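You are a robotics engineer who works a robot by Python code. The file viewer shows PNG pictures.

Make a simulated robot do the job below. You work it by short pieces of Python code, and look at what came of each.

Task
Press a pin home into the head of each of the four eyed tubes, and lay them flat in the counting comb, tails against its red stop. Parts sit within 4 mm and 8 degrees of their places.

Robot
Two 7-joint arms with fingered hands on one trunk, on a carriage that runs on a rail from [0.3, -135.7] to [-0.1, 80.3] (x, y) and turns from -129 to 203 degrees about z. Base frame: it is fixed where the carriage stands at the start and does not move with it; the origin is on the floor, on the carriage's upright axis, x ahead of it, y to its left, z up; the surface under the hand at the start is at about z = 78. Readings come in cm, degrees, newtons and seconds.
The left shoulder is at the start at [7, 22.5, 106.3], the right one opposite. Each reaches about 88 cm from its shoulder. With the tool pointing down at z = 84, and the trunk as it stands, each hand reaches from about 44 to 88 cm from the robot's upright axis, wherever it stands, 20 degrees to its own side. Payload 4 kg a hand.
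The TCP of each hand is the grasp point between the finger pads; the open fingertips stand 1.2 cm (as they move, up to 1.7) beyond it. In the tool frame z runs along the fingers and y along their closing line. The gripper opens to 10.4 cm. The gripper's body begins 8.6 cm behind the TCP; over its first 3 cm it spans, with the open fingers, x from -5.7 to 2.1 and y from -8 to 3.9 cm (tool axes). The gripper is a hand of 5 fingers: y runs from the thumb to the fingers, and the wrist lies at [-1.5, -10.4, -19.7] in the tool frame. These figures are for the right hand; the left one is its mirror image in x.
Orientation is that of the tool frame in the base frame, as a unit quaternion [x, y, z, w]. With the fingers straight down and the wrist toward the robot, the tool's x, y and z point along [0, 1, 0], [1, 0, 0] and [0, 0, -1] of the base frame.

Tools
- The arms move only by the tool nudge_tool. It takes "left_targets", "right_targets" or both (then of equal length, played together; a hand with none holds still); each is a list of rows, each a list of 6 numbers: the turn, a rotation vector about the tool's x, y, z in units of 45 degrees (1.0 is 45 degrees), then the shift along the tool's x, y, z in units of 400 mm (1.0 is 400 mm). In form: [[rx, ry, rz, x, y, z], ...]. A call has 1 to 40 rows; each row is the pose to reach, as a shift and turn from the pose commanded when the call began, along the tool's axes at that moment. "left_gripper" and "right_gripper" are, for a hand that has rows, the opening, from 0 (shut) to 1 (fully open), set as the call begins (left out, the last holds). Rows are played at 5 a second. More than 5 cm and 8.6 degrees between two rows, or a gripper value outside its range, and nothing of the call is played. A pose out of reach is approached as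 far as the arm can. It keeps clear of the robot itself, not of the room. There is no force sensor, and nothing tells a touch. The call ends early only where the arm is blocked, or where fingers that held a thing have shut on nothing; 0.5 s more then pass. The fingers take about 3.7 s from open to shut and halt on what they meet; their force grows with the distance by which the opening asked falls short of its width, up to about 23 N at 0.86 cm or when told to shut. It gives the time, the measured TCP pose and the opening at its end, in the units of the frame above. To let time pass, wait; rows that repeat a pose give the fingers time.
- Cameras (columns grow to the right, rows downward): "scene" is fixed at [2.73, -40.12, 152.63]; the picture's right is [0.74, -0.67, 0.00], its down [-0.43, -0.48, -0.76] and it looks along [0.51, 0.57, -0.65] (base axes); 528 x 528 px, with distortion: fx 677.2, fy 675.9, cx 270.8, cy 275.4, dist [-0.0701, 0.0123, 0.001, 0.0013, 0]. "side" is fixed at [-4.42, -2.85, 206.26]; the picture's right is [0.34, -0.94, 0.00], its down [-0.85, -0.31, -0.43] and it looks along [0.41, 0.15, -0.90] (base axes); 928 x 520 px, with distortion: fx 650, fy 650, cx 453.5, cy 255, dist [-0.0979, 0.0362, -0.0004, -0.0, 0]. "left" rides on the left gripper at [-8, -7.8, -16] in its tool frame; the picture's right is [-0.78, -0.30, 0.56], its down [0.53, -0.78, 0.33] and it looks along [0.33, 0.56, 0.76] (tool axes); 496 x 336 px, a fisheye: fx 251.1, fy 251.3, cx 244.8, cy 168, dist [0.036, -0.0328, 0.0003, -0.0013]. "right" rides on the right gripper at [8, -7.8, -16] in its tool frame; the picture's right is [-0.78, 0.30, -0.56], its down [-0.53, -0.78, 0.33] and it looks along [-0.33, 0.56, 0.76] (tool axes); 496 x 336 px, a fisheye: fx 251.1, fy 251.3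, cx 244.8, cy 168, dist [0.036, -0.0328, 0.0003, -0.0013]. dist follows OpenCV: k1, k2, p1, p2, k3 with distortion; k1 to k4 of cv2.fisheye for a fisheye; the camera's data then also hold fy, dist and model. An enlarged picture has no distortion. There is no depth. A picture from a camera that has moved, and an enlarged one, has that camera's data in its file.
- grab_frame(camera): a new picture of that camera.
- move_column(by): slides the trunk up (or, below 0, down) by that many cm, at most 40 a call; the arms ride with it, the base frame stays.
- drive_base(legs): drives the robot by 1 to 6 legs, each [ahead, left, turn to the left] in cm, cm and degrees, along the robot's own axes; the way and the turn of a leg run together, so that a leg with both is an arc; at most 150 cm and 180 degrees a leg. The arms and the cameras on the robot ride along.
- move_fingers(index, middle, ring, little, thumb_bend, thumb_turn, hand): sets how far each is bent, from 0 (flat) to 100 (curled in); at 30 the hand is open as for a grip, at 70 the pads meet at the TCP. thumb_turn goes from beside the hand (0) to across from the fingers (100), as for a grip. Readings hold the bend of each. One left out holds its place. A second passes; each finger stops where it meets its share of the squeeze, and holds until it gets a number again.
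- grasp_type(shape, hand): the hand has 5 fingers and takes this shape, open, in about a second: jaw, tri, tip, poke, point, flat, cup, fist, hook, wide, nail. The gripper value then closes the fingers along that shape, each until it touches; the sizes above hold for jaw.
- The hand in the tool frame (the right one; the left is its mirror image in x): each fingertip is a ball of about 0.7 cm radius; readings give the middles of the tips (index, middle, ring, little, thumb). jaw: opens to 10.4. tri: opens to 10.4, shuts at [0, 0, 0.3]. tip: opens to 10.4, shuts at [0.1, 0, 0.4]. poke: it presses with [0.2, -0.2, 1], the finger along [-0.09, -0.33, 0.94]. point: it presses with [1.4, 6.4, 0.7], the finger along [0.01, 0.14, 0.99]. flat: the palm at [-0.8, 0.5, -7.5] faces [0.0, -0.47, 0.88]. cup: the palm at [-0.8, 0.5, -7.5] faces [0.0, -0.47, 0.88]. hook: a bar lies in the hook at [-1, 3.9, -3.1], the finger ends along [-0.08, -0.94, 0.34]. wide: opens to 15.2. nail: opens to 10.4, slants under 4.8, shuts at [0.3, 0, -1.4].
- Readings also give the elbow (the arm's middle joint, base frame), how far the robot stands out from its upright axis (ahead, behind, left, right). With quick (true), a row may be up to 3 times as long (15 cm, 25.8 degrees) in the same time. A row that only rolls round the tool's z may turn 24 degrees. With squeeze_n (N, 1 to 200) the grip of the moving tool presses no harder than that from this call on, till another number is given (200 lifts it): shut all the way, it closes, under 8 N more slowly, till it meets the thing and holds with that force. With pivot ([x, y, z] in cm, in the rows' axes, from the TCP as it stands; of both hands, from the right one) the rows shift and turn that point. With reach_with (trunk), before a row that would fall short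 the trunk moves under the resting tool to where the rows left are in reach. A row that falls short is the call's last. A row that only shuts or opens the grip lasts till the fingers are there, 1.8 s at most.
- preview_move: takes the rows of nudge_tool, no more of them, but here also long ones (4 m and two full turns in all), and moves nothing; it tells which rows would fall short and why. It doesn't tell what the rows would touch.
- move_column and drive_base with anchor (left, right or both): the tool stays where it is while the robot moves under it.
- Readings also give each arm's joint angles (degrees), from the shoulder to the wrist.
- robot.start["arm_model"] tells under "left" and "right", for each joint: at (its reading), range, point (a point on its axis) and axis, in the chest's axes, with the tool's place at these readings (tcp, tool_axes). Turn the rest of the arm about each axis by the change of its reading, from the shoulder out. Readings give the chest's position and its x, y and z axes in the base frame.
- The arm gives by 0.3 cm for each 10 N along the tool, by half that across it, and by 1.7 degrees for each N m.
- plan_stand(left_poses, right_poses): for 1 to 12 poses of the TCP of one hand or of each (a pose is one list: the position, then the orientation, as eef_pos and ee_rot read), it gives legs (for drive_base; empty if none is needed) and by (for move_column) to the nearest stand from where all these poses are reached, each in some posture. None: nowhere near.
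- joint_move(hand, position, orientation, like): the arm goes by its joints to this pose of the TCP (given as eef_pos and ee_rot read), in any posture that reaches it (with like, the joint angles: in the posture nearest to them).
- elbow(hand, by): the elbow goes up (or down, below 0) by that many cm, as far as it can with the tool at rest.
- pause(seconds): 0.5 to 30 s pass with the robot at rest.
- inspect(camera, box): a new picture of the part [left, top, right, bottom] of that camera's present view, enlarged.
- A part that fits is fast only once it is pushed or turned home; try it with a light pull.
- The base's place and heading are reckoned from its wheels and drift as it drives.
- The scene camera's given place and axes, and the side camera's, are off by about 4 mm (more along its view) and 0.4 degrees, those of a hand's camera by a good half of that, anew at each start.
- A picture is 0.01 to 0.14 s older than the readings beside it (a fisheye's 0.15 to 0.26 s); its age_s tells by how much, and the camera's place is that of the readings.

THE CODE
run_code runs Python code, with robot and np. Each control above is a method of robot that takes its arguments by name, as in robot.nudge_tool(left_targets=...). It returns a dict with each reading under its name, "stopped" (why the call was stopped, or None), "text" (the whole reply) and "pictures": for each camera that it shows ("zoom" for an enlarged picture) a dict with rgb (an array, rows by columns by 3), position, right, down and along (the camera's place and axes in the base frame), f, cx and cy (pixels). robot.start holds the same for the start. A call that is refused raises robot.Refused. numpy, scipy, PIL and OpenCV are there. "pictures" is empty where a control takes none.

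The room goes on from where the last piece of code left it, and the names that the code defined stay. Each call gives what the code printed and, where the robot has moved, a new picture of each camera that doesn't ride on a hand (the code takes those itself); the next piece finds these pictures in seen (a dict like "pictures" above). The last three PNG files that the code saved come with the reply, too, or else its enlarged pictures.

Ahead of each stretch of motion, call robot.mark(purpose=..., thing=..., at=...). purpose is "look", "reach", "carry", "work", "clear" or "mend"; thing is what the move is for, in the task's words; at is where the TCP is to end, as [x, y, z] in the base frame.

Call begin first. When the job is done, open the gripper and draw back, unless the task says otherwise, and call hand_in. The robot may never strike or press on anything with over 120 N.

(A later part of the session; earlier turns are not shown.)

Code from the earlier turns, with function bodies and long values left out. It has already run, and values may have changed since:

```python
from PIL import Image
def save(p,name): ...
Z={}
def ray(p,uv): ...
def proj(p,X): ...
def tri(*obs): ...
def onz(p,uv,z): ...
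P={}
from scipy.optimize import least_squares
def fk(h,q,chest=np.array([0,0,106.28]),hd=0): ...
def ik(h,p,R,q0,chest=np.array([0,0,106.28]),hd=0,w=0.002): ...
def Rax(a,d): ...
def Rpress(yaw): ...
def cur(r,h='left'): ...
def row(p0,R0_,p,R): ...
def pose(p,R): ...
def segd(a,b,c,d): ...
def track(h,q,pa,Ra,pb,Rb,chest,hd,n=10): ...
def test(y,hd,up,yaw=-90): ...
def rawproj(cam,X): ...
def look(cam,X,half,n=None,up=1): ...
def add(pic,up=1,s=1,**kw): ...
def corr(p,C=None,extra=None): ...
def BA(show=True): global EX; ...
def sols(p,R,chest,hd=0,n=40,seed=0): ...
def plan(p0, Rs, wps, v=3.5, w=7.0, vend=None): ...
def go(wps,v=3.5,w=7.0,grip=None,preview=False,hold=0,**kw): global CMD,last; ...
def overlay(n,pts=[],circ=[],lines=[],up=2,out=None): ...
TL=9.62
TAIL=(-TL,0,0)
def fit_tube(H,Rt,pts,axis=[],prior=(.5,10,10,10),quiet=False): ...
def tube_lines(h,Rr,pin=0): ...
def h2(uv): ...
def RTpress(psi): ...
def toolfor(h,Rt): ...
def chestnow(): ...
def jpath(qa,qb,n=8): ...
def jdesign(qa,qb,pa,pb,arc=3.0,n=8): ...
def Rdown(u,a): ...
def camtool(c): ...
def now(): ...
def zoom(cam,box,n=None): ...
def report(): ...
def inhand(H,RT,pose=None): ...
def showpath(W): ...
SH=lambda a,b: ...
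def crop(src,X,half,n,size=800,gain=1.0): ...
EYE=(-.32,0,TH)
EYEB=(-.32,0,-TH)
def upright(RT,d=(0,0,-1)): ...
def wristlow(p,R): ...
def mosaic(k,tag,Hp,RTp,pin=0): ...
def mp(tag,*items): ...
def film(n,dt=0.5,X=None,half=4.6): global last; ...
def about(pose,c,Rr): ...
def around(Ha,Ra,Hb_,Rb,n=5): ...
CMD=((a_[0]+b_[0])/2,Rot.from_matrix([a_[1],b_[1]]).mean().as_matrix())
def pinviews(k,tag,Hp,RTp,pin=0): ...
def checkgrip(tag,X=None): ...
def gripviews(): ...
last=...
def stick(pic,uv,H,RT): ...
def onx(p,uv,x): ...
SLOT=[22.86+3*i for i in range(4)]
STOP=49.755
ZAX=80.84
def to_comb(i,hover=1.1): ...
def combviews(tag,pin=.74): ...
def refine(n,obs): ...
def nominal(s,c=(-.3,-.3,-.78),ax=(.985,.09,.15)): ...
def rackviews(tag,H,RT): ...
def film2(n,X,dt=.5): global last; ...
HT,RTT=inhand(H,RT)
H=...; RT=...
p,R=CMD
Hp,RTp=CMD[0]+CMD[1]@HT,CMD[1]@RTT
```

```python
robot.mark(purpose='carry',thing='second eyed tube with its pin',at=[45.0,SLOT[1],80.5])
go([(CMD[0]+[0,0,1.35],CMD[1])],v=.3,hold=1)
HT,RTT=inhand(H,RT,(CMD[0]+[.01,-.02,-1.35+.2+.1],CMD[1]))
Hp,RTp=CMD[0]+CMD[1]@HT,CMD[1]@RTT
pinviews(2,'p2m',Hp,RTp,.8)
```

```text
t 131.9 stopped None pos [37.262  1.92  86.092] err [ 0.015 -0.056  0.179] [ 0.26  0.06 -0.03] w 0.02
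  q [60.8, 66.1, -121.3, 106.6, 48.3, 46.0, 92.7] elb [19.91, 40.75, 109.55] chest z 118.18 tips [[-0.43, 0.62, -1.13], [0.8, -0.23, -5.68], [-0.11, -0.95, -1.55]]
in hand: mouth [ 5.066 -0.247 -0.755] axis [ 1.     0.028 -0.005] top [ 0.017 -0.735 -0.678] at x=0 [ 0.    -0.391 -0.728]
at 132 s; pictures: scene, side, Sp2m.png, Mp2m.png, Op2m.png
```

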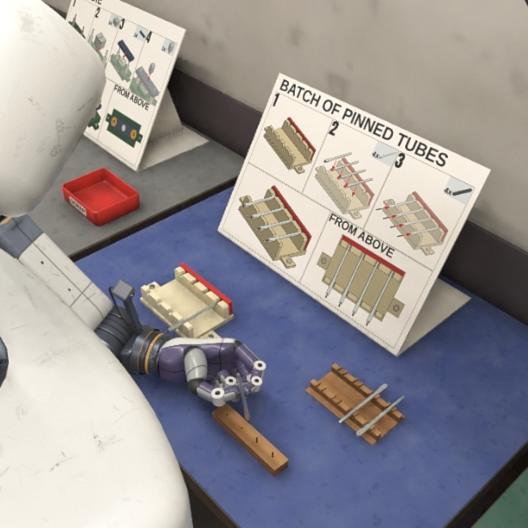

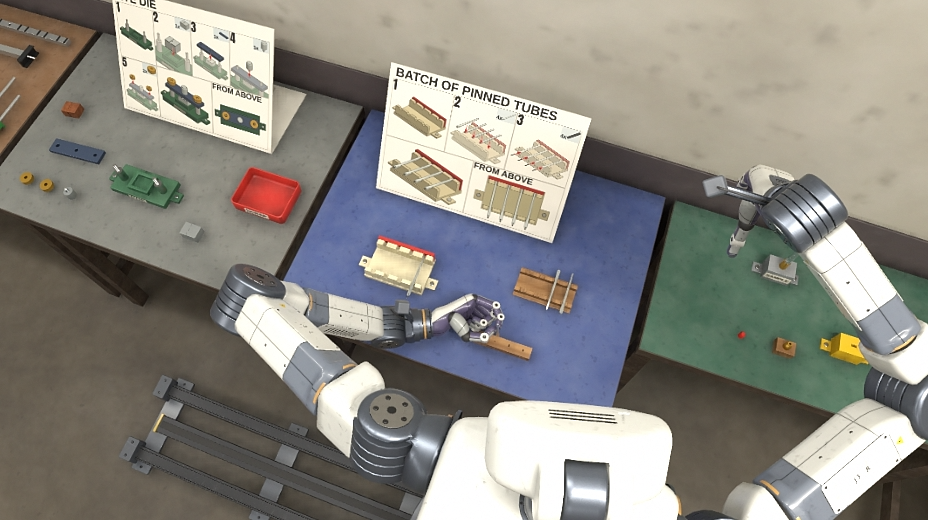

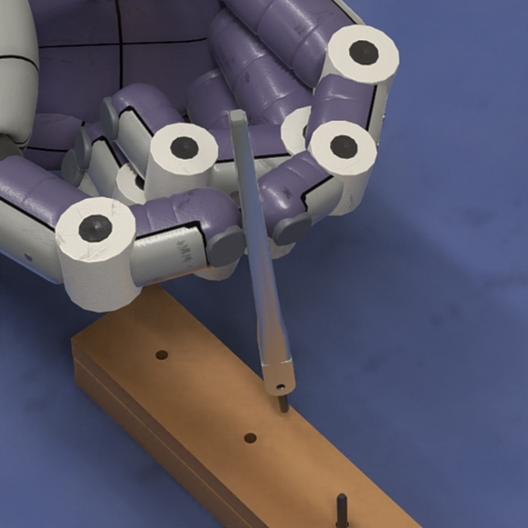

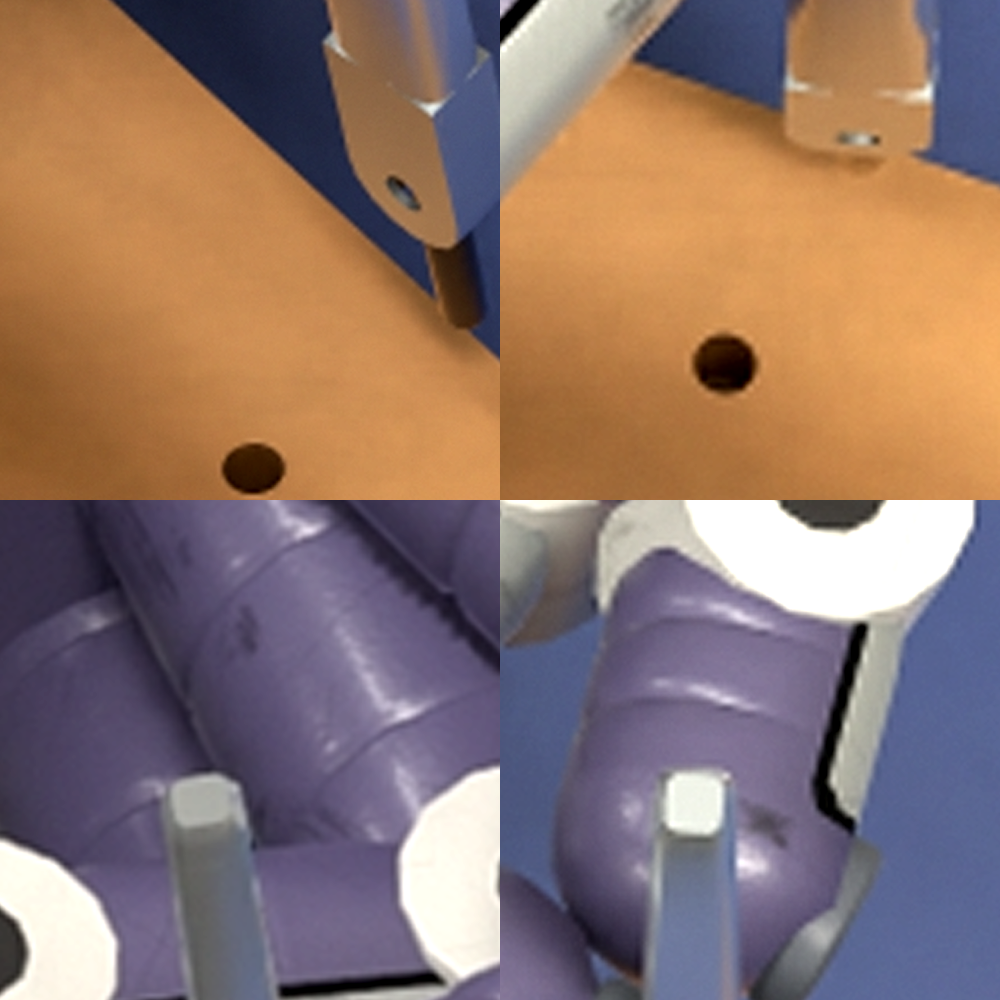

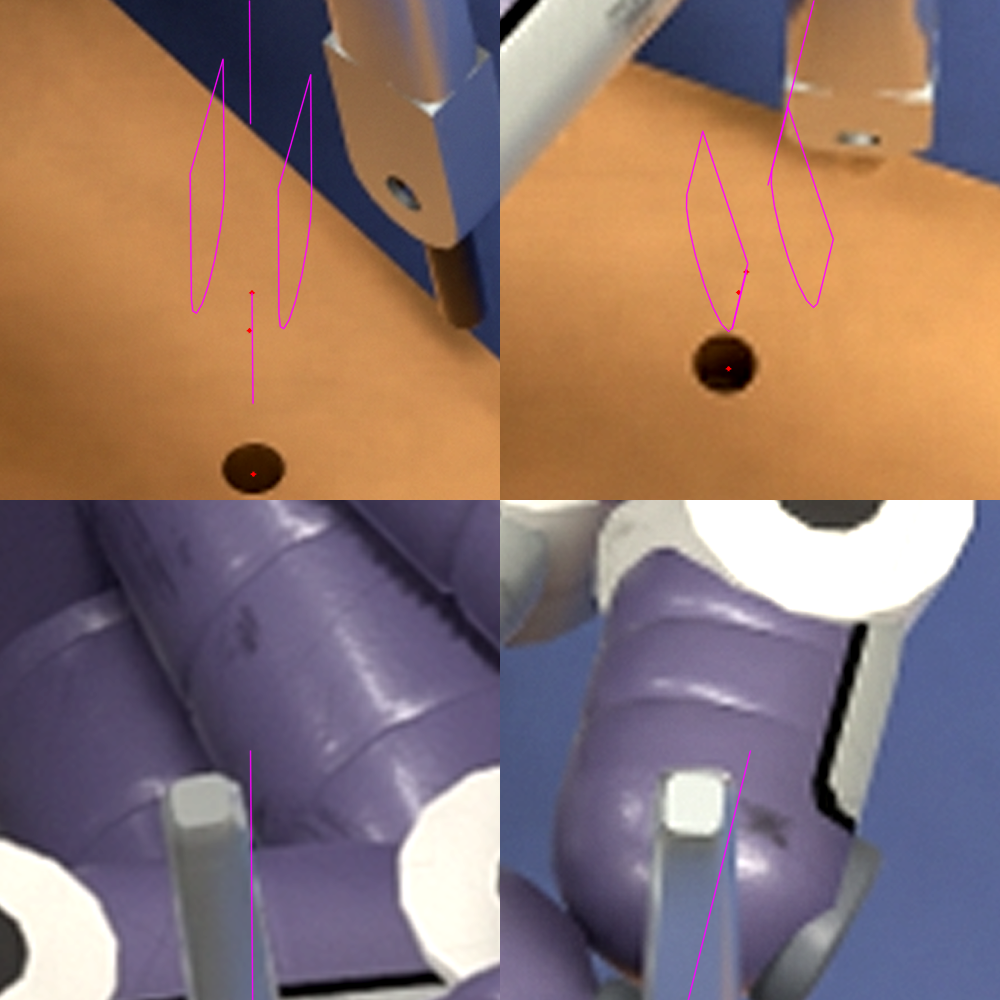

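```python
H,RT=fit_tube(Hp,RTp@Rax('x',-70),mp('p2m',(SH(-1,1),(323,44)),(SH(1,1),(431,117)),(SH(1,-1),(492,57)),(EYE,(403,193)),(SH(-1,1),(785,93)),(SH(1,1),(936,102)),(EYE,(859,138)),(TAIL,(203,802)),(TAIL,(694,803))),prior=(1,40,20,20))
_=inhand(H,RT)
HT,RTT=nominal(5.4,c=(-.3,-.38,-.65),ax=(.99,.1,.1))
W=to_comb(1,hover=1.5);showpath(W)
go(W,v=1.6,w=6.5,hold=2,preview=True)
```

```text
res [-0.   3.2  1.5  1.2 -0.3  0.1 -0.1  2.5 -0.  -3.  -2.  -0.8 -1.3 -1.1 -3.7 -4.7  4.8  1.6] sd [0.01 0.01 0.02 1.42 0.11 0.11]
mouth [37.846  2.62  80.882] axis [ 0.115 -0.015 -0.993] top [-0.972 -0.207 -0.11 ] tail [36.74   2.76  90.437]
in hand: mouth [ 5.015  0.667 -0.7  ] axis [0.988 0.155 0.002] top [ 0.142 -0.911  0.386] at x=0 [ 0.    -0.12  -0.708]
[  83.055   57.764 -107.247  107.569   64.036 -103.66   147.183] 0.00018725408168771354
[37.2  2.  87.5] mouth [37.2  2.1 82.5] palm [38.5  9.9 81.8] cam [32.9 19.  96. ] wr [30.7 23.3 86.6]
[38.2  5.  88.1] mouth [37.1  5.8 83.3] palm [37.4 13.7 83.5] cam [33.8 20.2 99.6] wr [29.2 25.2 91.5]
[39.1  8.  88.4] mouth [37.1  9.2 84. ] palm [36.4 17.  85.3] cam [ 35.1  20.9 102.6] wr [28.5 26.1 96.2]
[40.1 11.1 88.4] mouth [37.2 12.5 84.6] palm [35.7 19.9 87.2] cam [ 37.   21.2 104.8] wr [ 28.8  26.2 100.5]
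[41.  14.1 88.1] mouth [37.3 15.7 85. ] palm [35.6 22.3 89. ] cam [ 39.6  21.1 106.3] wr [ 30.3  25.5 104. ]
[42.  17.1 87.5] mouth [37.7 18.7 85.3] palm [35.9 24.2 90.7] cam [ 42.9  20.8 106.6] wr [ 32.9  24.1 106.7]
[42.9 20.1 86.5] mouth [38.1 21.4 85.4] palm [36.7 25.5 92.1] cam [ 46.8  20.2 105.7] wr [ 36.7  21.9 107.9]
[43.8 23.2 85.3] mouth [38.8 23.9 85.2] palm [38.1 26.  92.8] cam [ 51.   19.4 103. ] wr [ 41.3  18.9 107.1]
[44.8 26.2 83.7] mouth [39.8 25.9 84.3] palm [39.8 25.7 92.3] cam [55.1 19.4 98.8] wr [ 46.3  15.9 103.5]
[44.8 26.2 81.7] mouth [39.8 25.9 82.3] palm [39.8 25.7 90.3] cam [55.1 19.4 96.8] wr [ 46.3  15.9 101.5]
27 every row is in reach
left fingertips at the last pose, as now bent (base frame): [[45.2, 26.7, 82.8], [44.6, 26.0, 87.4], [43.0, 25.5, 88.3], [41.8, 25.3, 88.9], [45.2, 25.6, 83.5]]
at 132 s; pictures: scene, side
```

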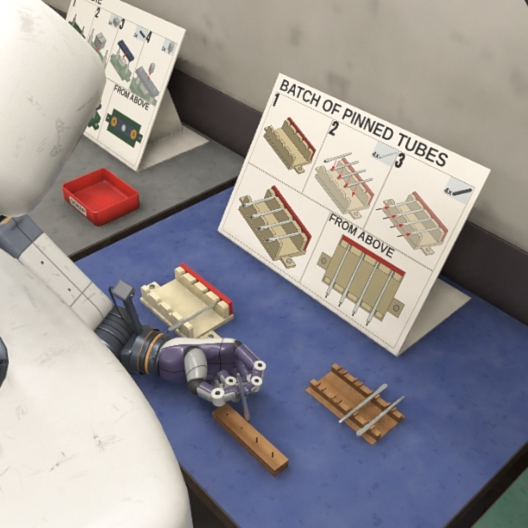

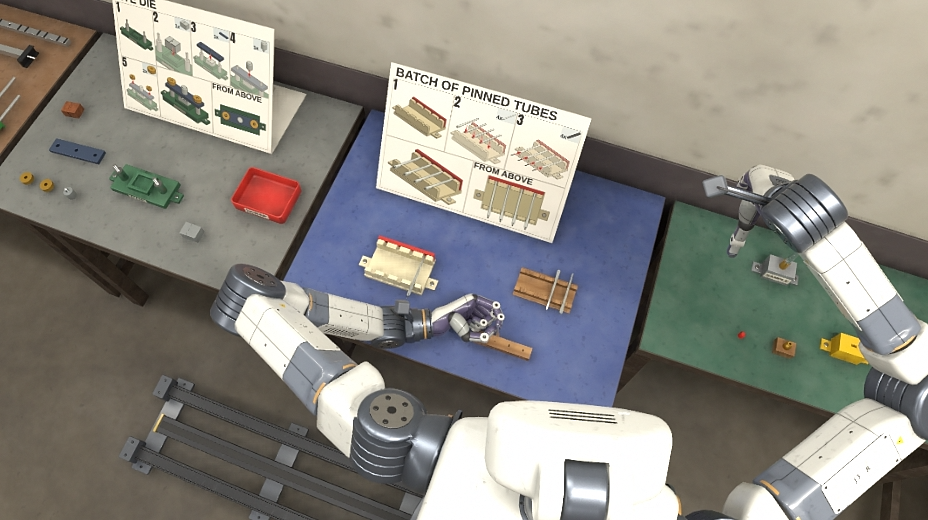

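```python
robot.mark(purpose='carry',thing='second eyed tube with its pin',at=[float(x) for x in W[-1][0]-[0,0,1.5]])
go(W,v=1.6,w=6.5,hold=2)
Hp,RTp=combviews('c2')
```

```text
t 137.7 stopped None pos [44.805 26.202 81.819] err [0.02  0.001 0.095] [ 0.01 -0.04 -0.2 ] w 0.02
  q [81.9, 56.6, -109.4, 105.7, 62.9, -100.7, 147.9] elb [27.07, 37.81, 114.69] chest z 118.34 tips [[-0.44, 0.5, -1.2], [0.8, -0.23, -5.68], [-0.18, -0.64, -1.83]]
at 138 s; pictures: scene, side, Sc2.png, Dc2.png, Lc2.png
```

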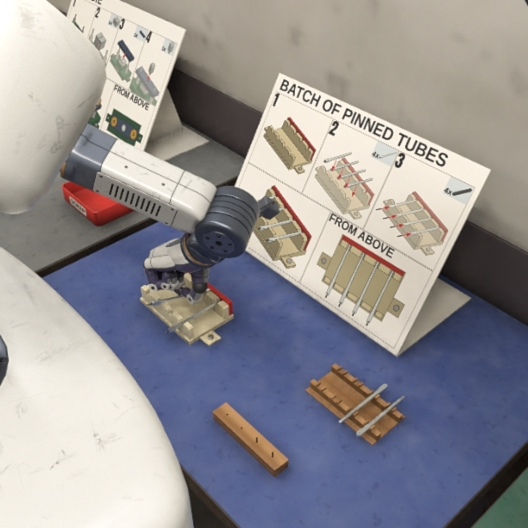

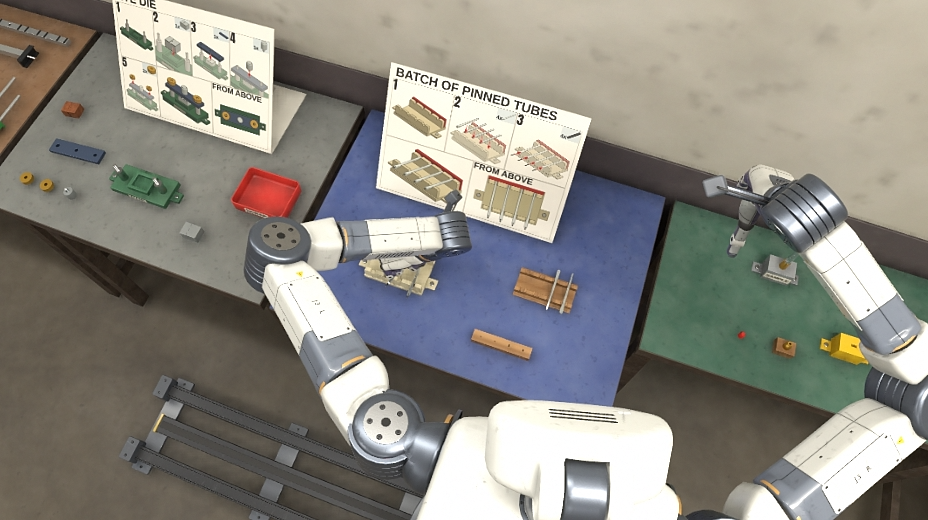

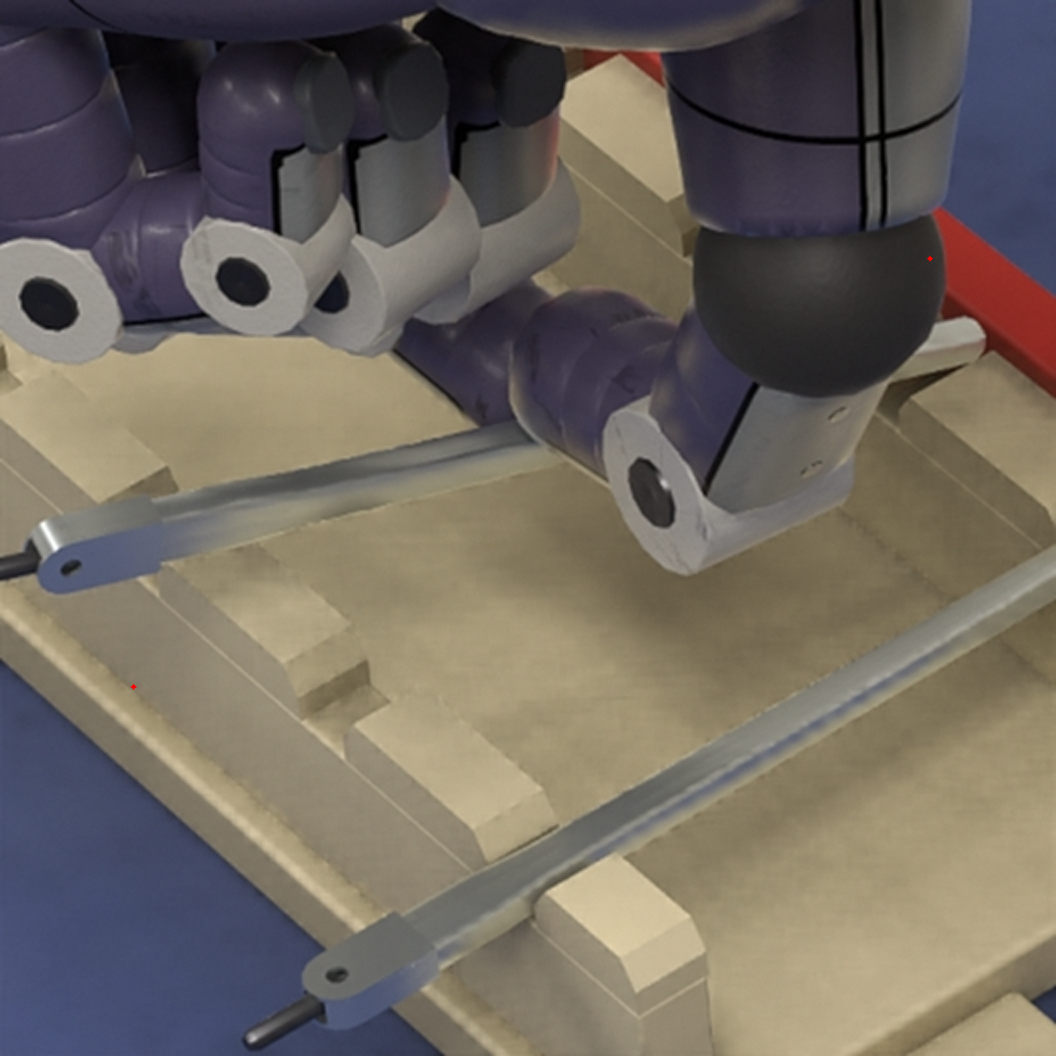

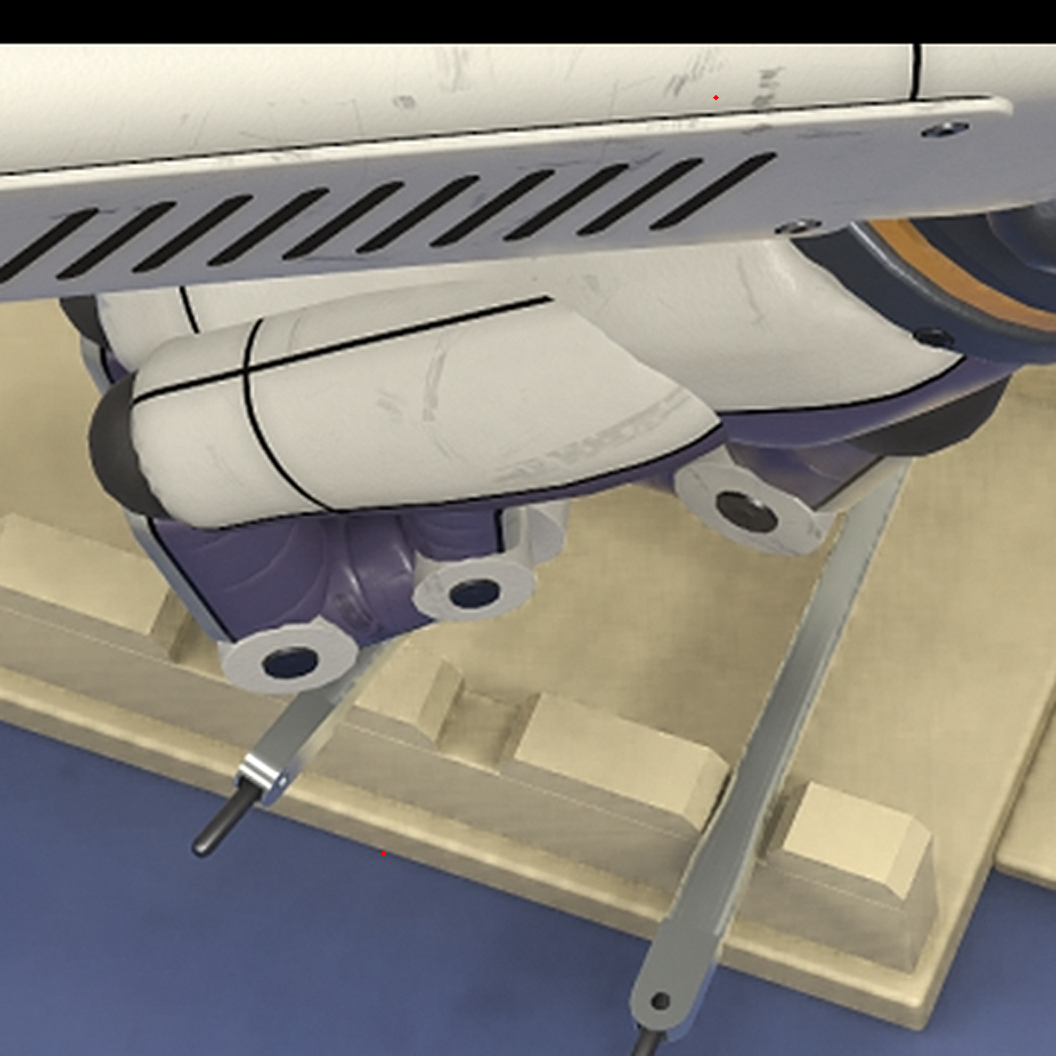

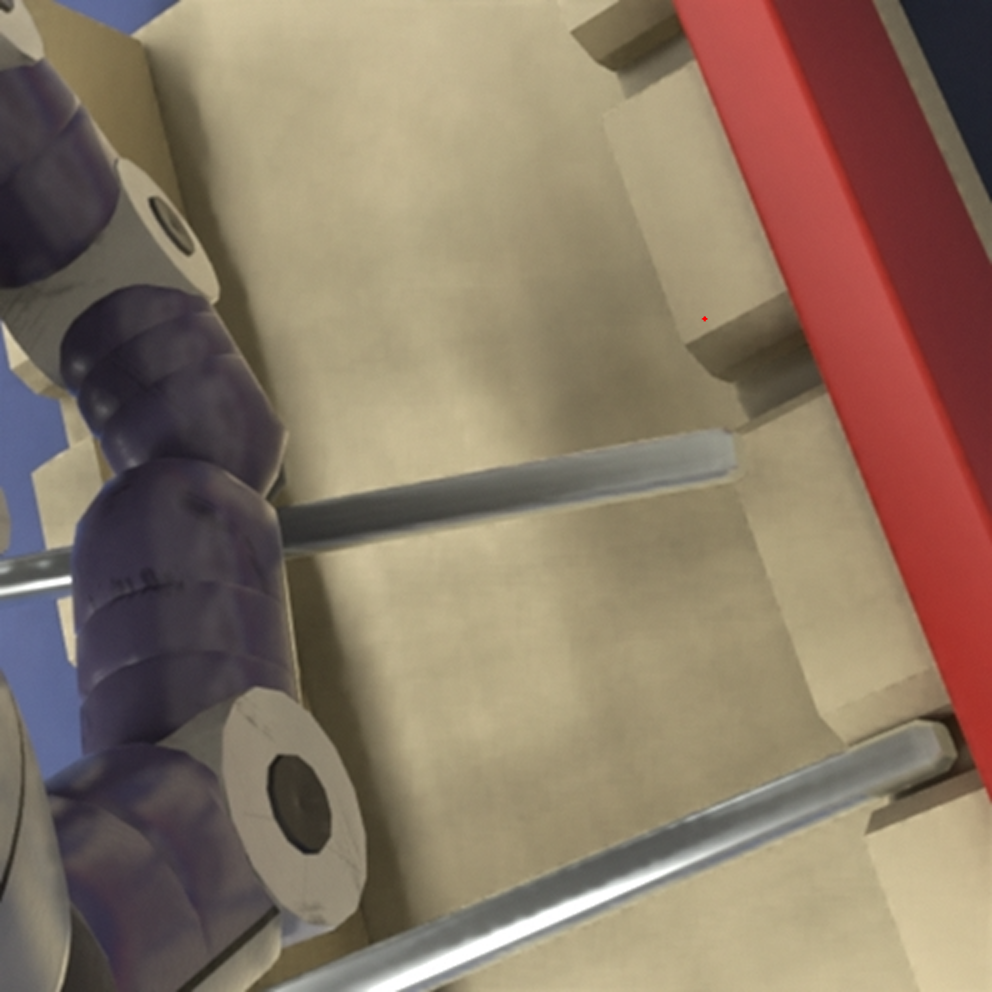

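```python
refine('Lc2',[((48.72,SLOT[1]+.43,81.24),(686,345)),((48.72,SLOT[0]-.43,81.24),(865,833)),((48.72,SLOT[2]+.43,81.24),(570,31))])
H,RT=fit_tube(Hp+[0,1,0],Rax('z',-12)@RTp@Rax('x',-95),[(EYE,'Sc2',h2((70,567)),1),(EYE,'Dc2',h2((284,783)),1.5),(TAIL,'Lc2',h2((735,452)),2),(TAIL,'Sc2',h2((976,337)),2),(SH(-1,1),'Sc2',h2((161,517)),1.5),(SH(1,1),'Sc2',h2((160,571)),1.5),(SH(-1,-1),'Sc2',h2((146,497)),1.5)],prior=(1,40,20,20))
_=inhand(H,RT)
print(SH(1,1),EYE)
for n in 'SD': overlay(n+'c2',lines=tube_lines(H,RT),out=n+'c2o')
look('scene',H,1.5,'Tc2',2)
```

```text
cam refine [-0.009  0.038  0.005  0.004 -0.     0.03 ] [-0.2 -0.2  0.2 -0.   0.   0.2]
res [-0.5 -0.   1.2  0.8  2.4  0.5 -0.1 -1.6 -0.7  0.3 -0.4  0.2 -1.  -1. ] sd [0.02 0.04 0.04 4.55 0.42 0.42]
mouth [39.94  27.158 83.297] axis [-0.965  0.231  0.123] top [-0.228 -0.973  0.033] tail [49.226 24.939 82.117]
in hand: mouth [ 4.859  1.436 -1.091] axis [ 0.945  0.326 -0.028] top [ 0.326 -0.945 -0.001] at x=0 [ 0.    -0.241 -0.947]
(-1.2, 0.315, 0.197) (-0.32, 0, 0.197)
at 138 s; pictures: Sc2o.png, Dc2o.png, Tc2.png
```

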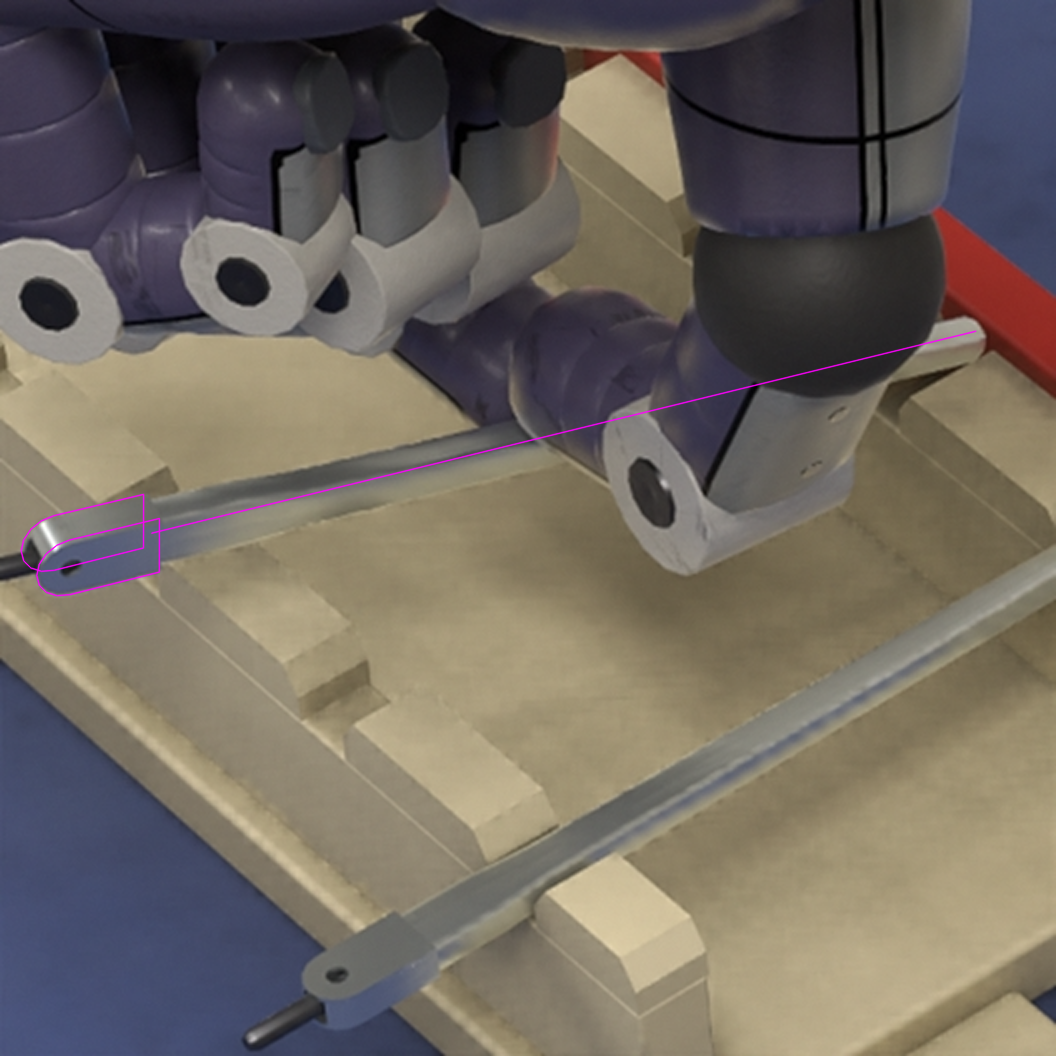

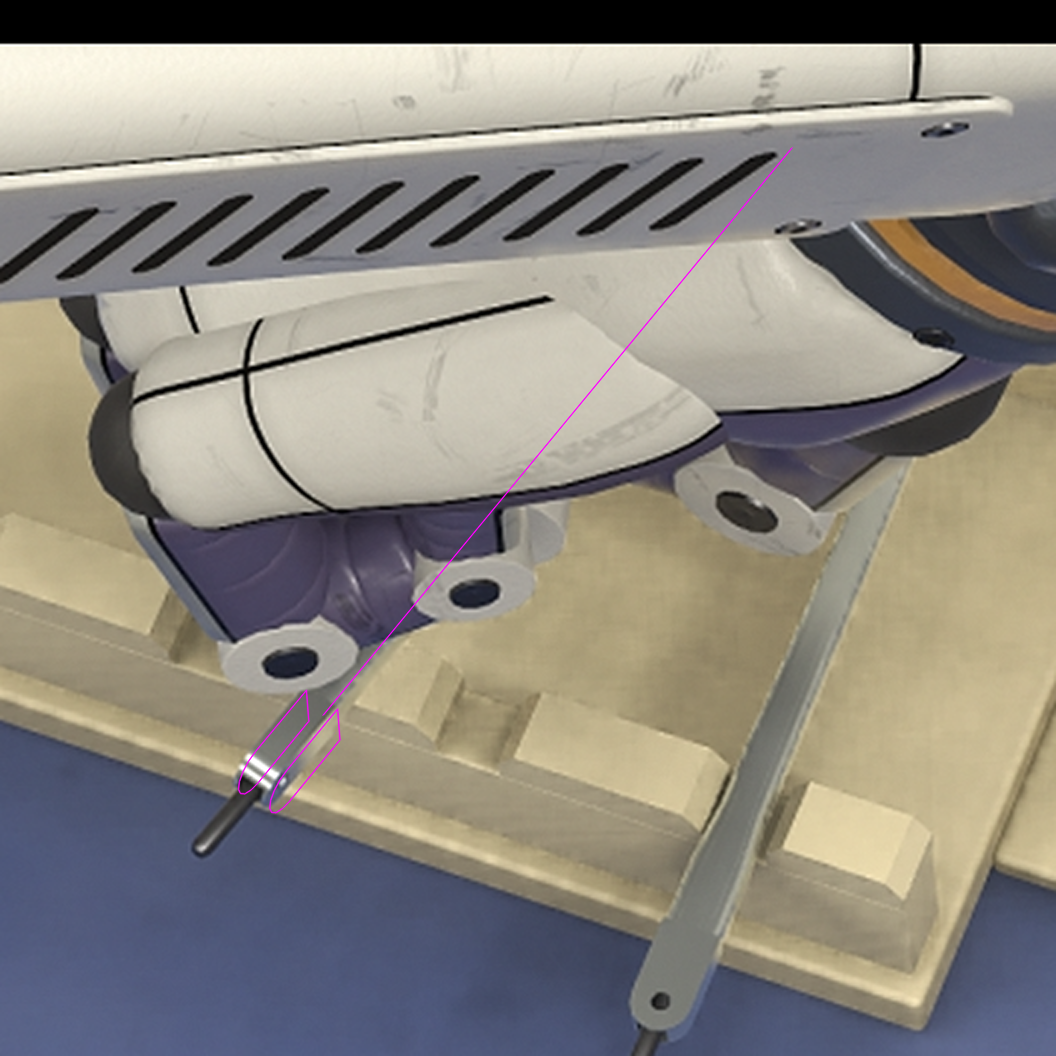

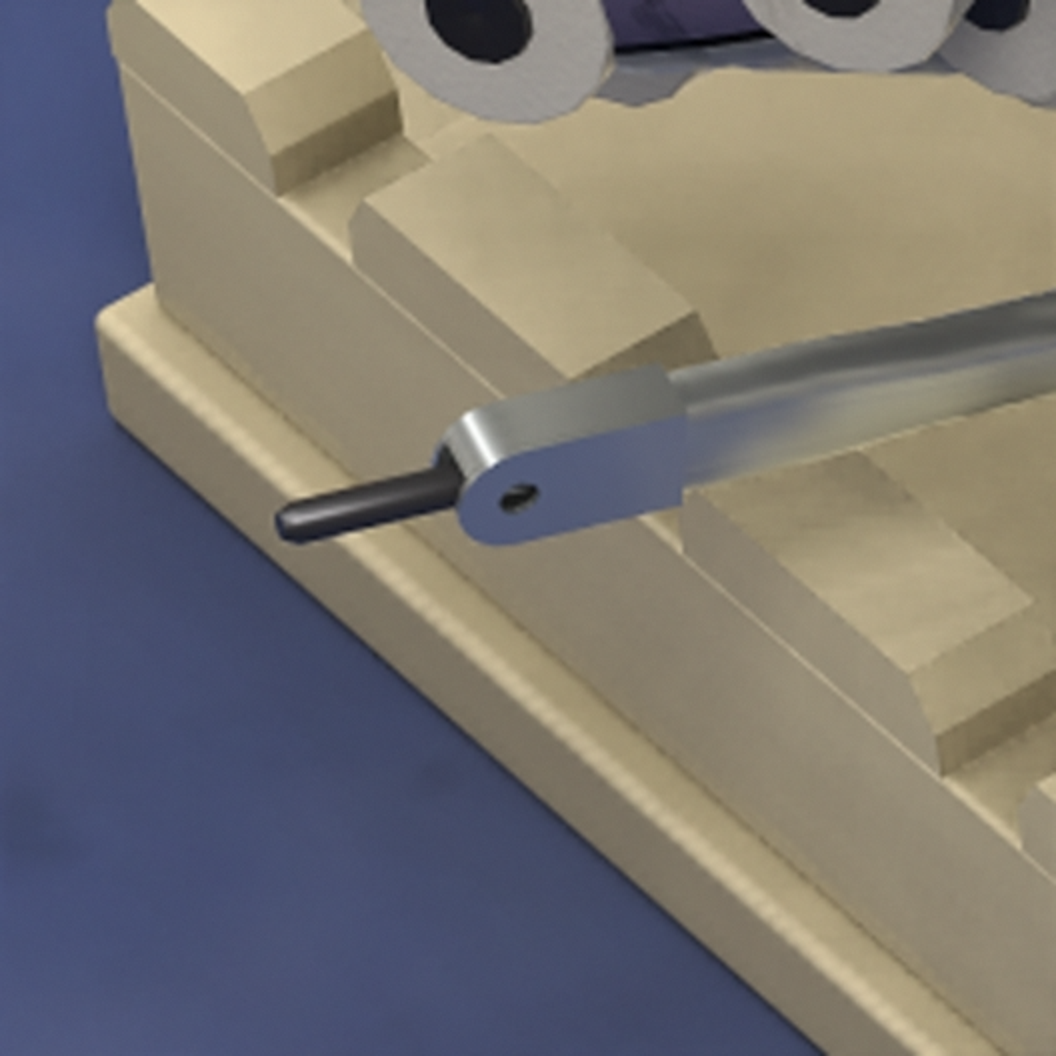

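```python
p,R=CMD
for nm,a,b in [('littlePIP',(48,303),(290,662)),('littleDIP',(241,281),(475,593)),('thumbIP',(651,492),(747,512))]:
    X=tri([('Sc2',h2(a)),('Dc2',h2(b))]) if False else None
    s=least_squares(lambda X:np.r_[proj(corr(Z['Sc2']),X)-h2(a),proj(corr(Z['Dc2']),X)-h2(b)],p)
    print(nm,R.T@(s.x-p),s.fun.round(1))
save(Z['Ep2m'],'Ep2m.png');print(Z['Ep2m']['rgb'].shape)
```

```text
littlePIP [ 5.04   0.788 -4.566] [-0.  0.  0. -0.]
littleDIP [ 4.233 -0.931 -5.363] [ 0.2 -0.1 -0.1  0.2]
thumbIP [ 0.925 -2.716 -2.212] [ 0.1 -0.1 -0.1  0.1]
(518, 928, 3)
at 138 s; pictures: Ep2m.png
```

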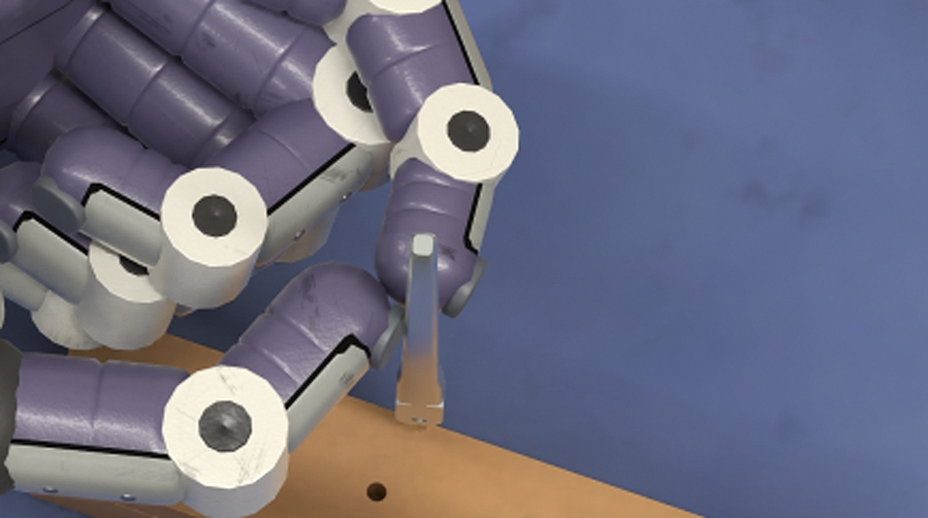

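```python
p0,R0=W[0][0]-[0,0,1.6],W[0][1]
for nm,a,b in [('idxDIP',(343,146),(468,131)),('midDIP',(184,148),(214,215)),('midPIP',(310,133),(367,92)),('thumbIP',(95,228),(226,426))]:
    s=least_squares(lambda X:np.r_[proj(corr(Z['Sp2m']),X)-a,proj(corr(Z['Ep2m']),X)-b],p0)
    print(nm,R0.T@(s.x-p0),s.fun.round(1))
o,d=ray(corr(Z['Sp2m']),(364,52));o=R0.T@(o-p0);d=R0.T@d
print('idxPIP',o+d*(-1.6-o[0])/d[0])
```

```text
idxDIP [-1.036  2.228 -1.434] [-0.8  0.4  0.3 -0.5]
midDIP [ 0.129 -0.151 -3.899] [ 0.2 -0.1 -0.1  0.1]
midPIP [ 0.183  2.467 -3.01 ] [ 2.4 -1.4 -1.   1.5]
thumbIP [-0.83  -3.063 -2.184] [ 5.  -3.  -2.   3.2]
idxPIP [-1.6    3.697 -3.059]
at 138 s; pictures: none, as the robot has not moved
```

```python
HT,RTT=inhand(H,RT)
Hc=np.array([STOP-.25-TL,SLOT[1],ZAX]);RTc=upright(RT,(-1,0,0))
w=toolfor(Hc+[0,0,.8],RTc);print(w,wristlow(*w))
go([w],v=.5,w=4,hold=2)
Hp,RTp=combviews('c2b')
```

```text
in hand: mouth [ 4.859  1.436 -1.091] axis [ 0.945  0.326 -0.028] top [ 0.326 -0.945 -0.001] at x=0 [ 0.    -0.241 -0.947]
(array([44.975, 26.07 , 80.687]), array([[-0.945, -0.326,  0.028],
       [-0.327,  0.945, -0.019],
       [-0.02 , -0.027, -0.999]])) (array([  79.,   57., -107.,  104.,   65., -100.,  163.]), array([ 46.422,  16.082, 100.646]), array([-0.818, -0.541, -0.193]), np.float64(96.08592480289778))
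t 139.4 stopped None pos [45.075 25.897 80.624] err [ 0.1   -0.173 -0.062] [ 0.03 -0.04  0.14] w 0.02
  q [78.6, 56.5, -106.6, 104.5, 64.3, -100.1, 162.8] elb [26.77, 37.94, 113.45] chest z 118.34 tips [[-0.44, 0.5, -1.2], [0.8, -0.23, -5.68], [-0.18, -0.64, -1.83]]
at 139 s; pictures: scene, side, Sc2b.png, Dc2b.png, Lc2b.png
```

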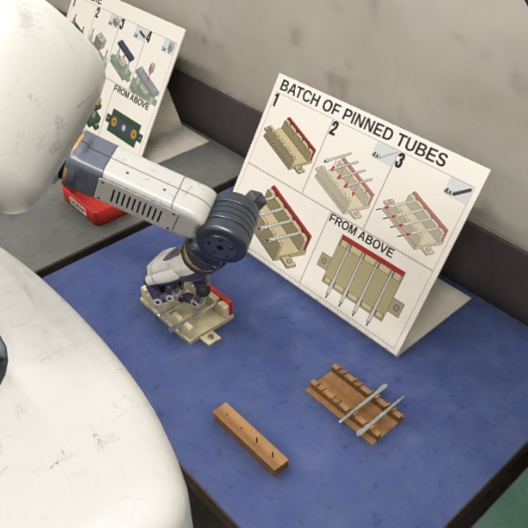

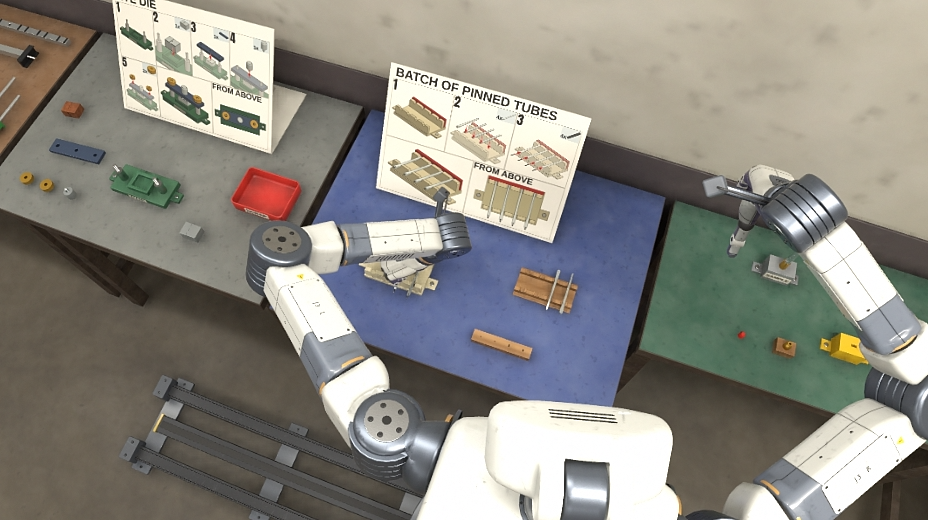

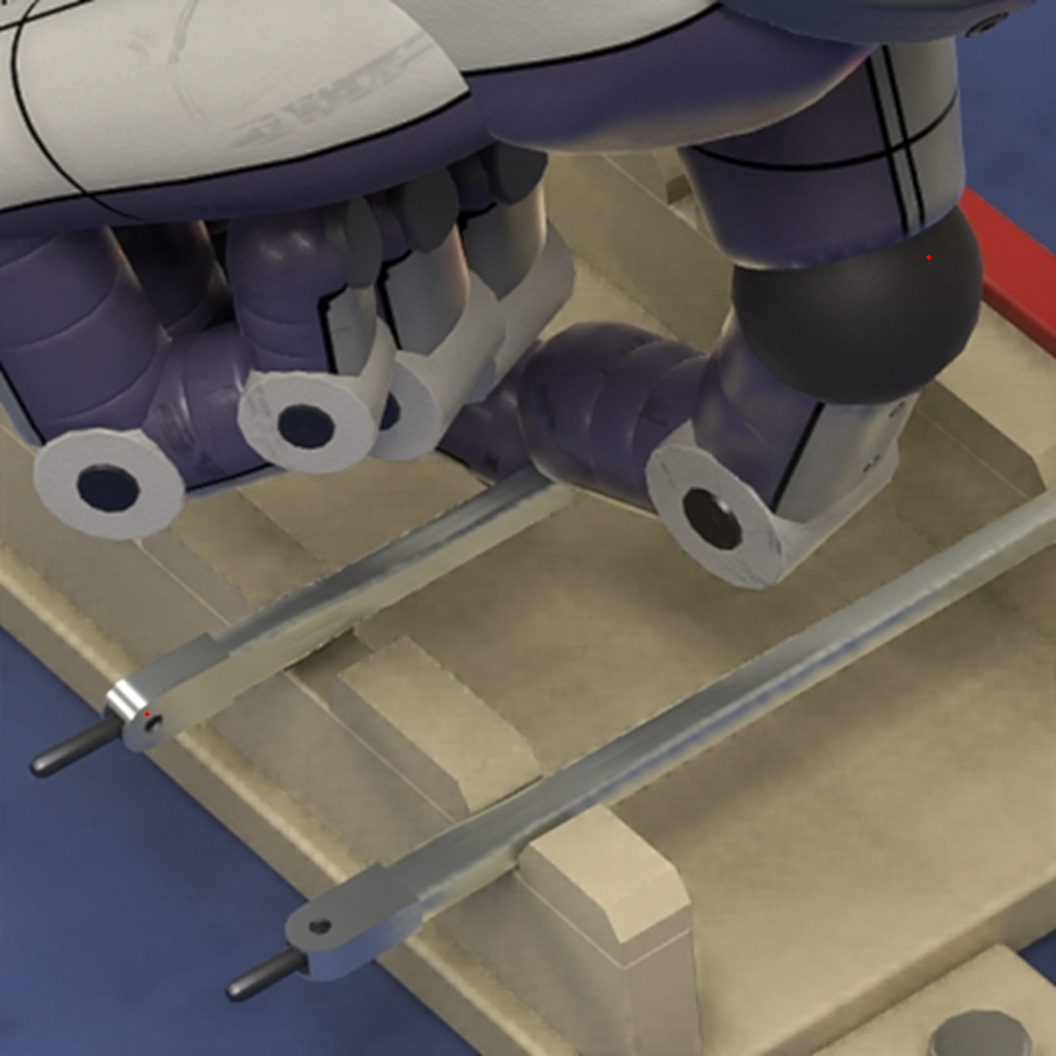

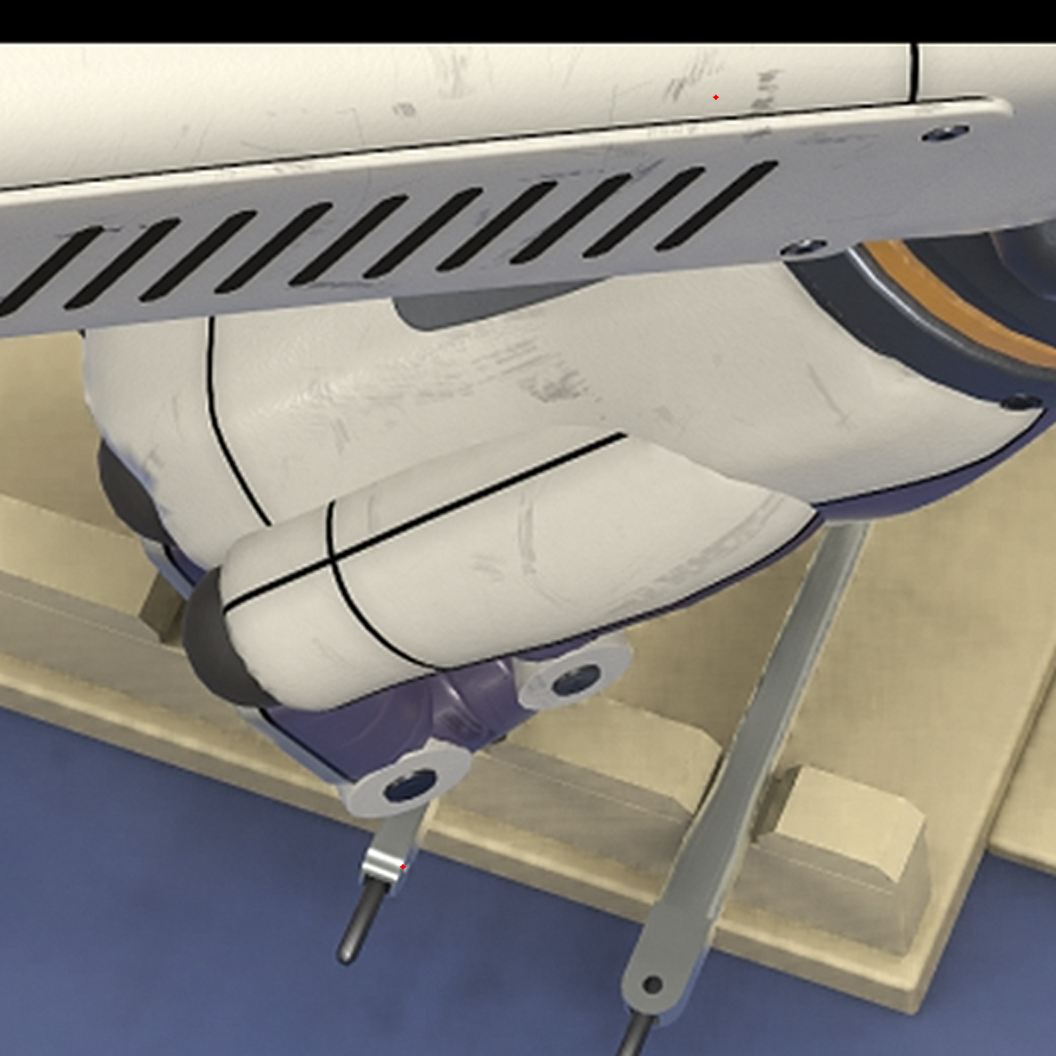

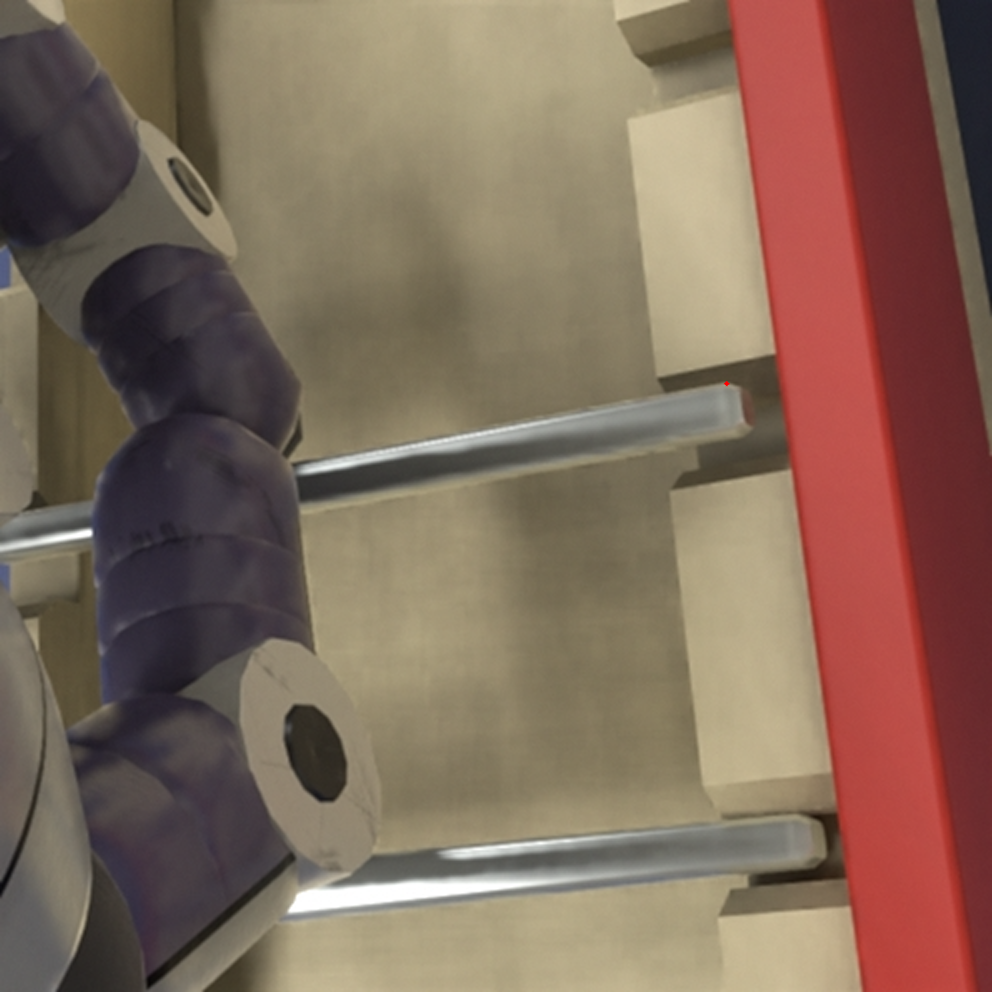

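```python
t0=np.array(last['left_fingertips']);ims=[]
for i in range(6):
    last=robot.pause(seconds=1.0);t1=np.array(last['left_fingertips']);print(last['t'],t1[0],t1[4])
    ims.append(look('scene',Hp+[2,0,0],2.6)['rgb'])
    if np.abs(t1-t0).max()>.25: break
while len(ims)<6: ims.append(ims[-1]*0)
Image.fromarray(np.vstack([np.hstack(ims[:3]),np.hstack(ims[3:])])).save('film.png')
```

```text
140.4 [-0.44  0.5  -1.2 ] [-0.18 -0.64 -1.83]
141.4 [-0.44  0.5  -1.2 ] [-0.18 -0.64 -1.83]
142.4 [-0.44  0.5  -1.2 ] [-0.18 -0.64 -1.83]
143.4 [-0.44  0.5  -1.2 ] [-0.18 -0.64 -1.83]
144.4 [-0.44  0.5  -1.2 ] [-0.18 -0.64 -1.83]
145.4 [-0.44  0.5  -1.2 ] [-0.18 -0.64 -1.83]
at 145 s; pictures: scene, side, film.png
```

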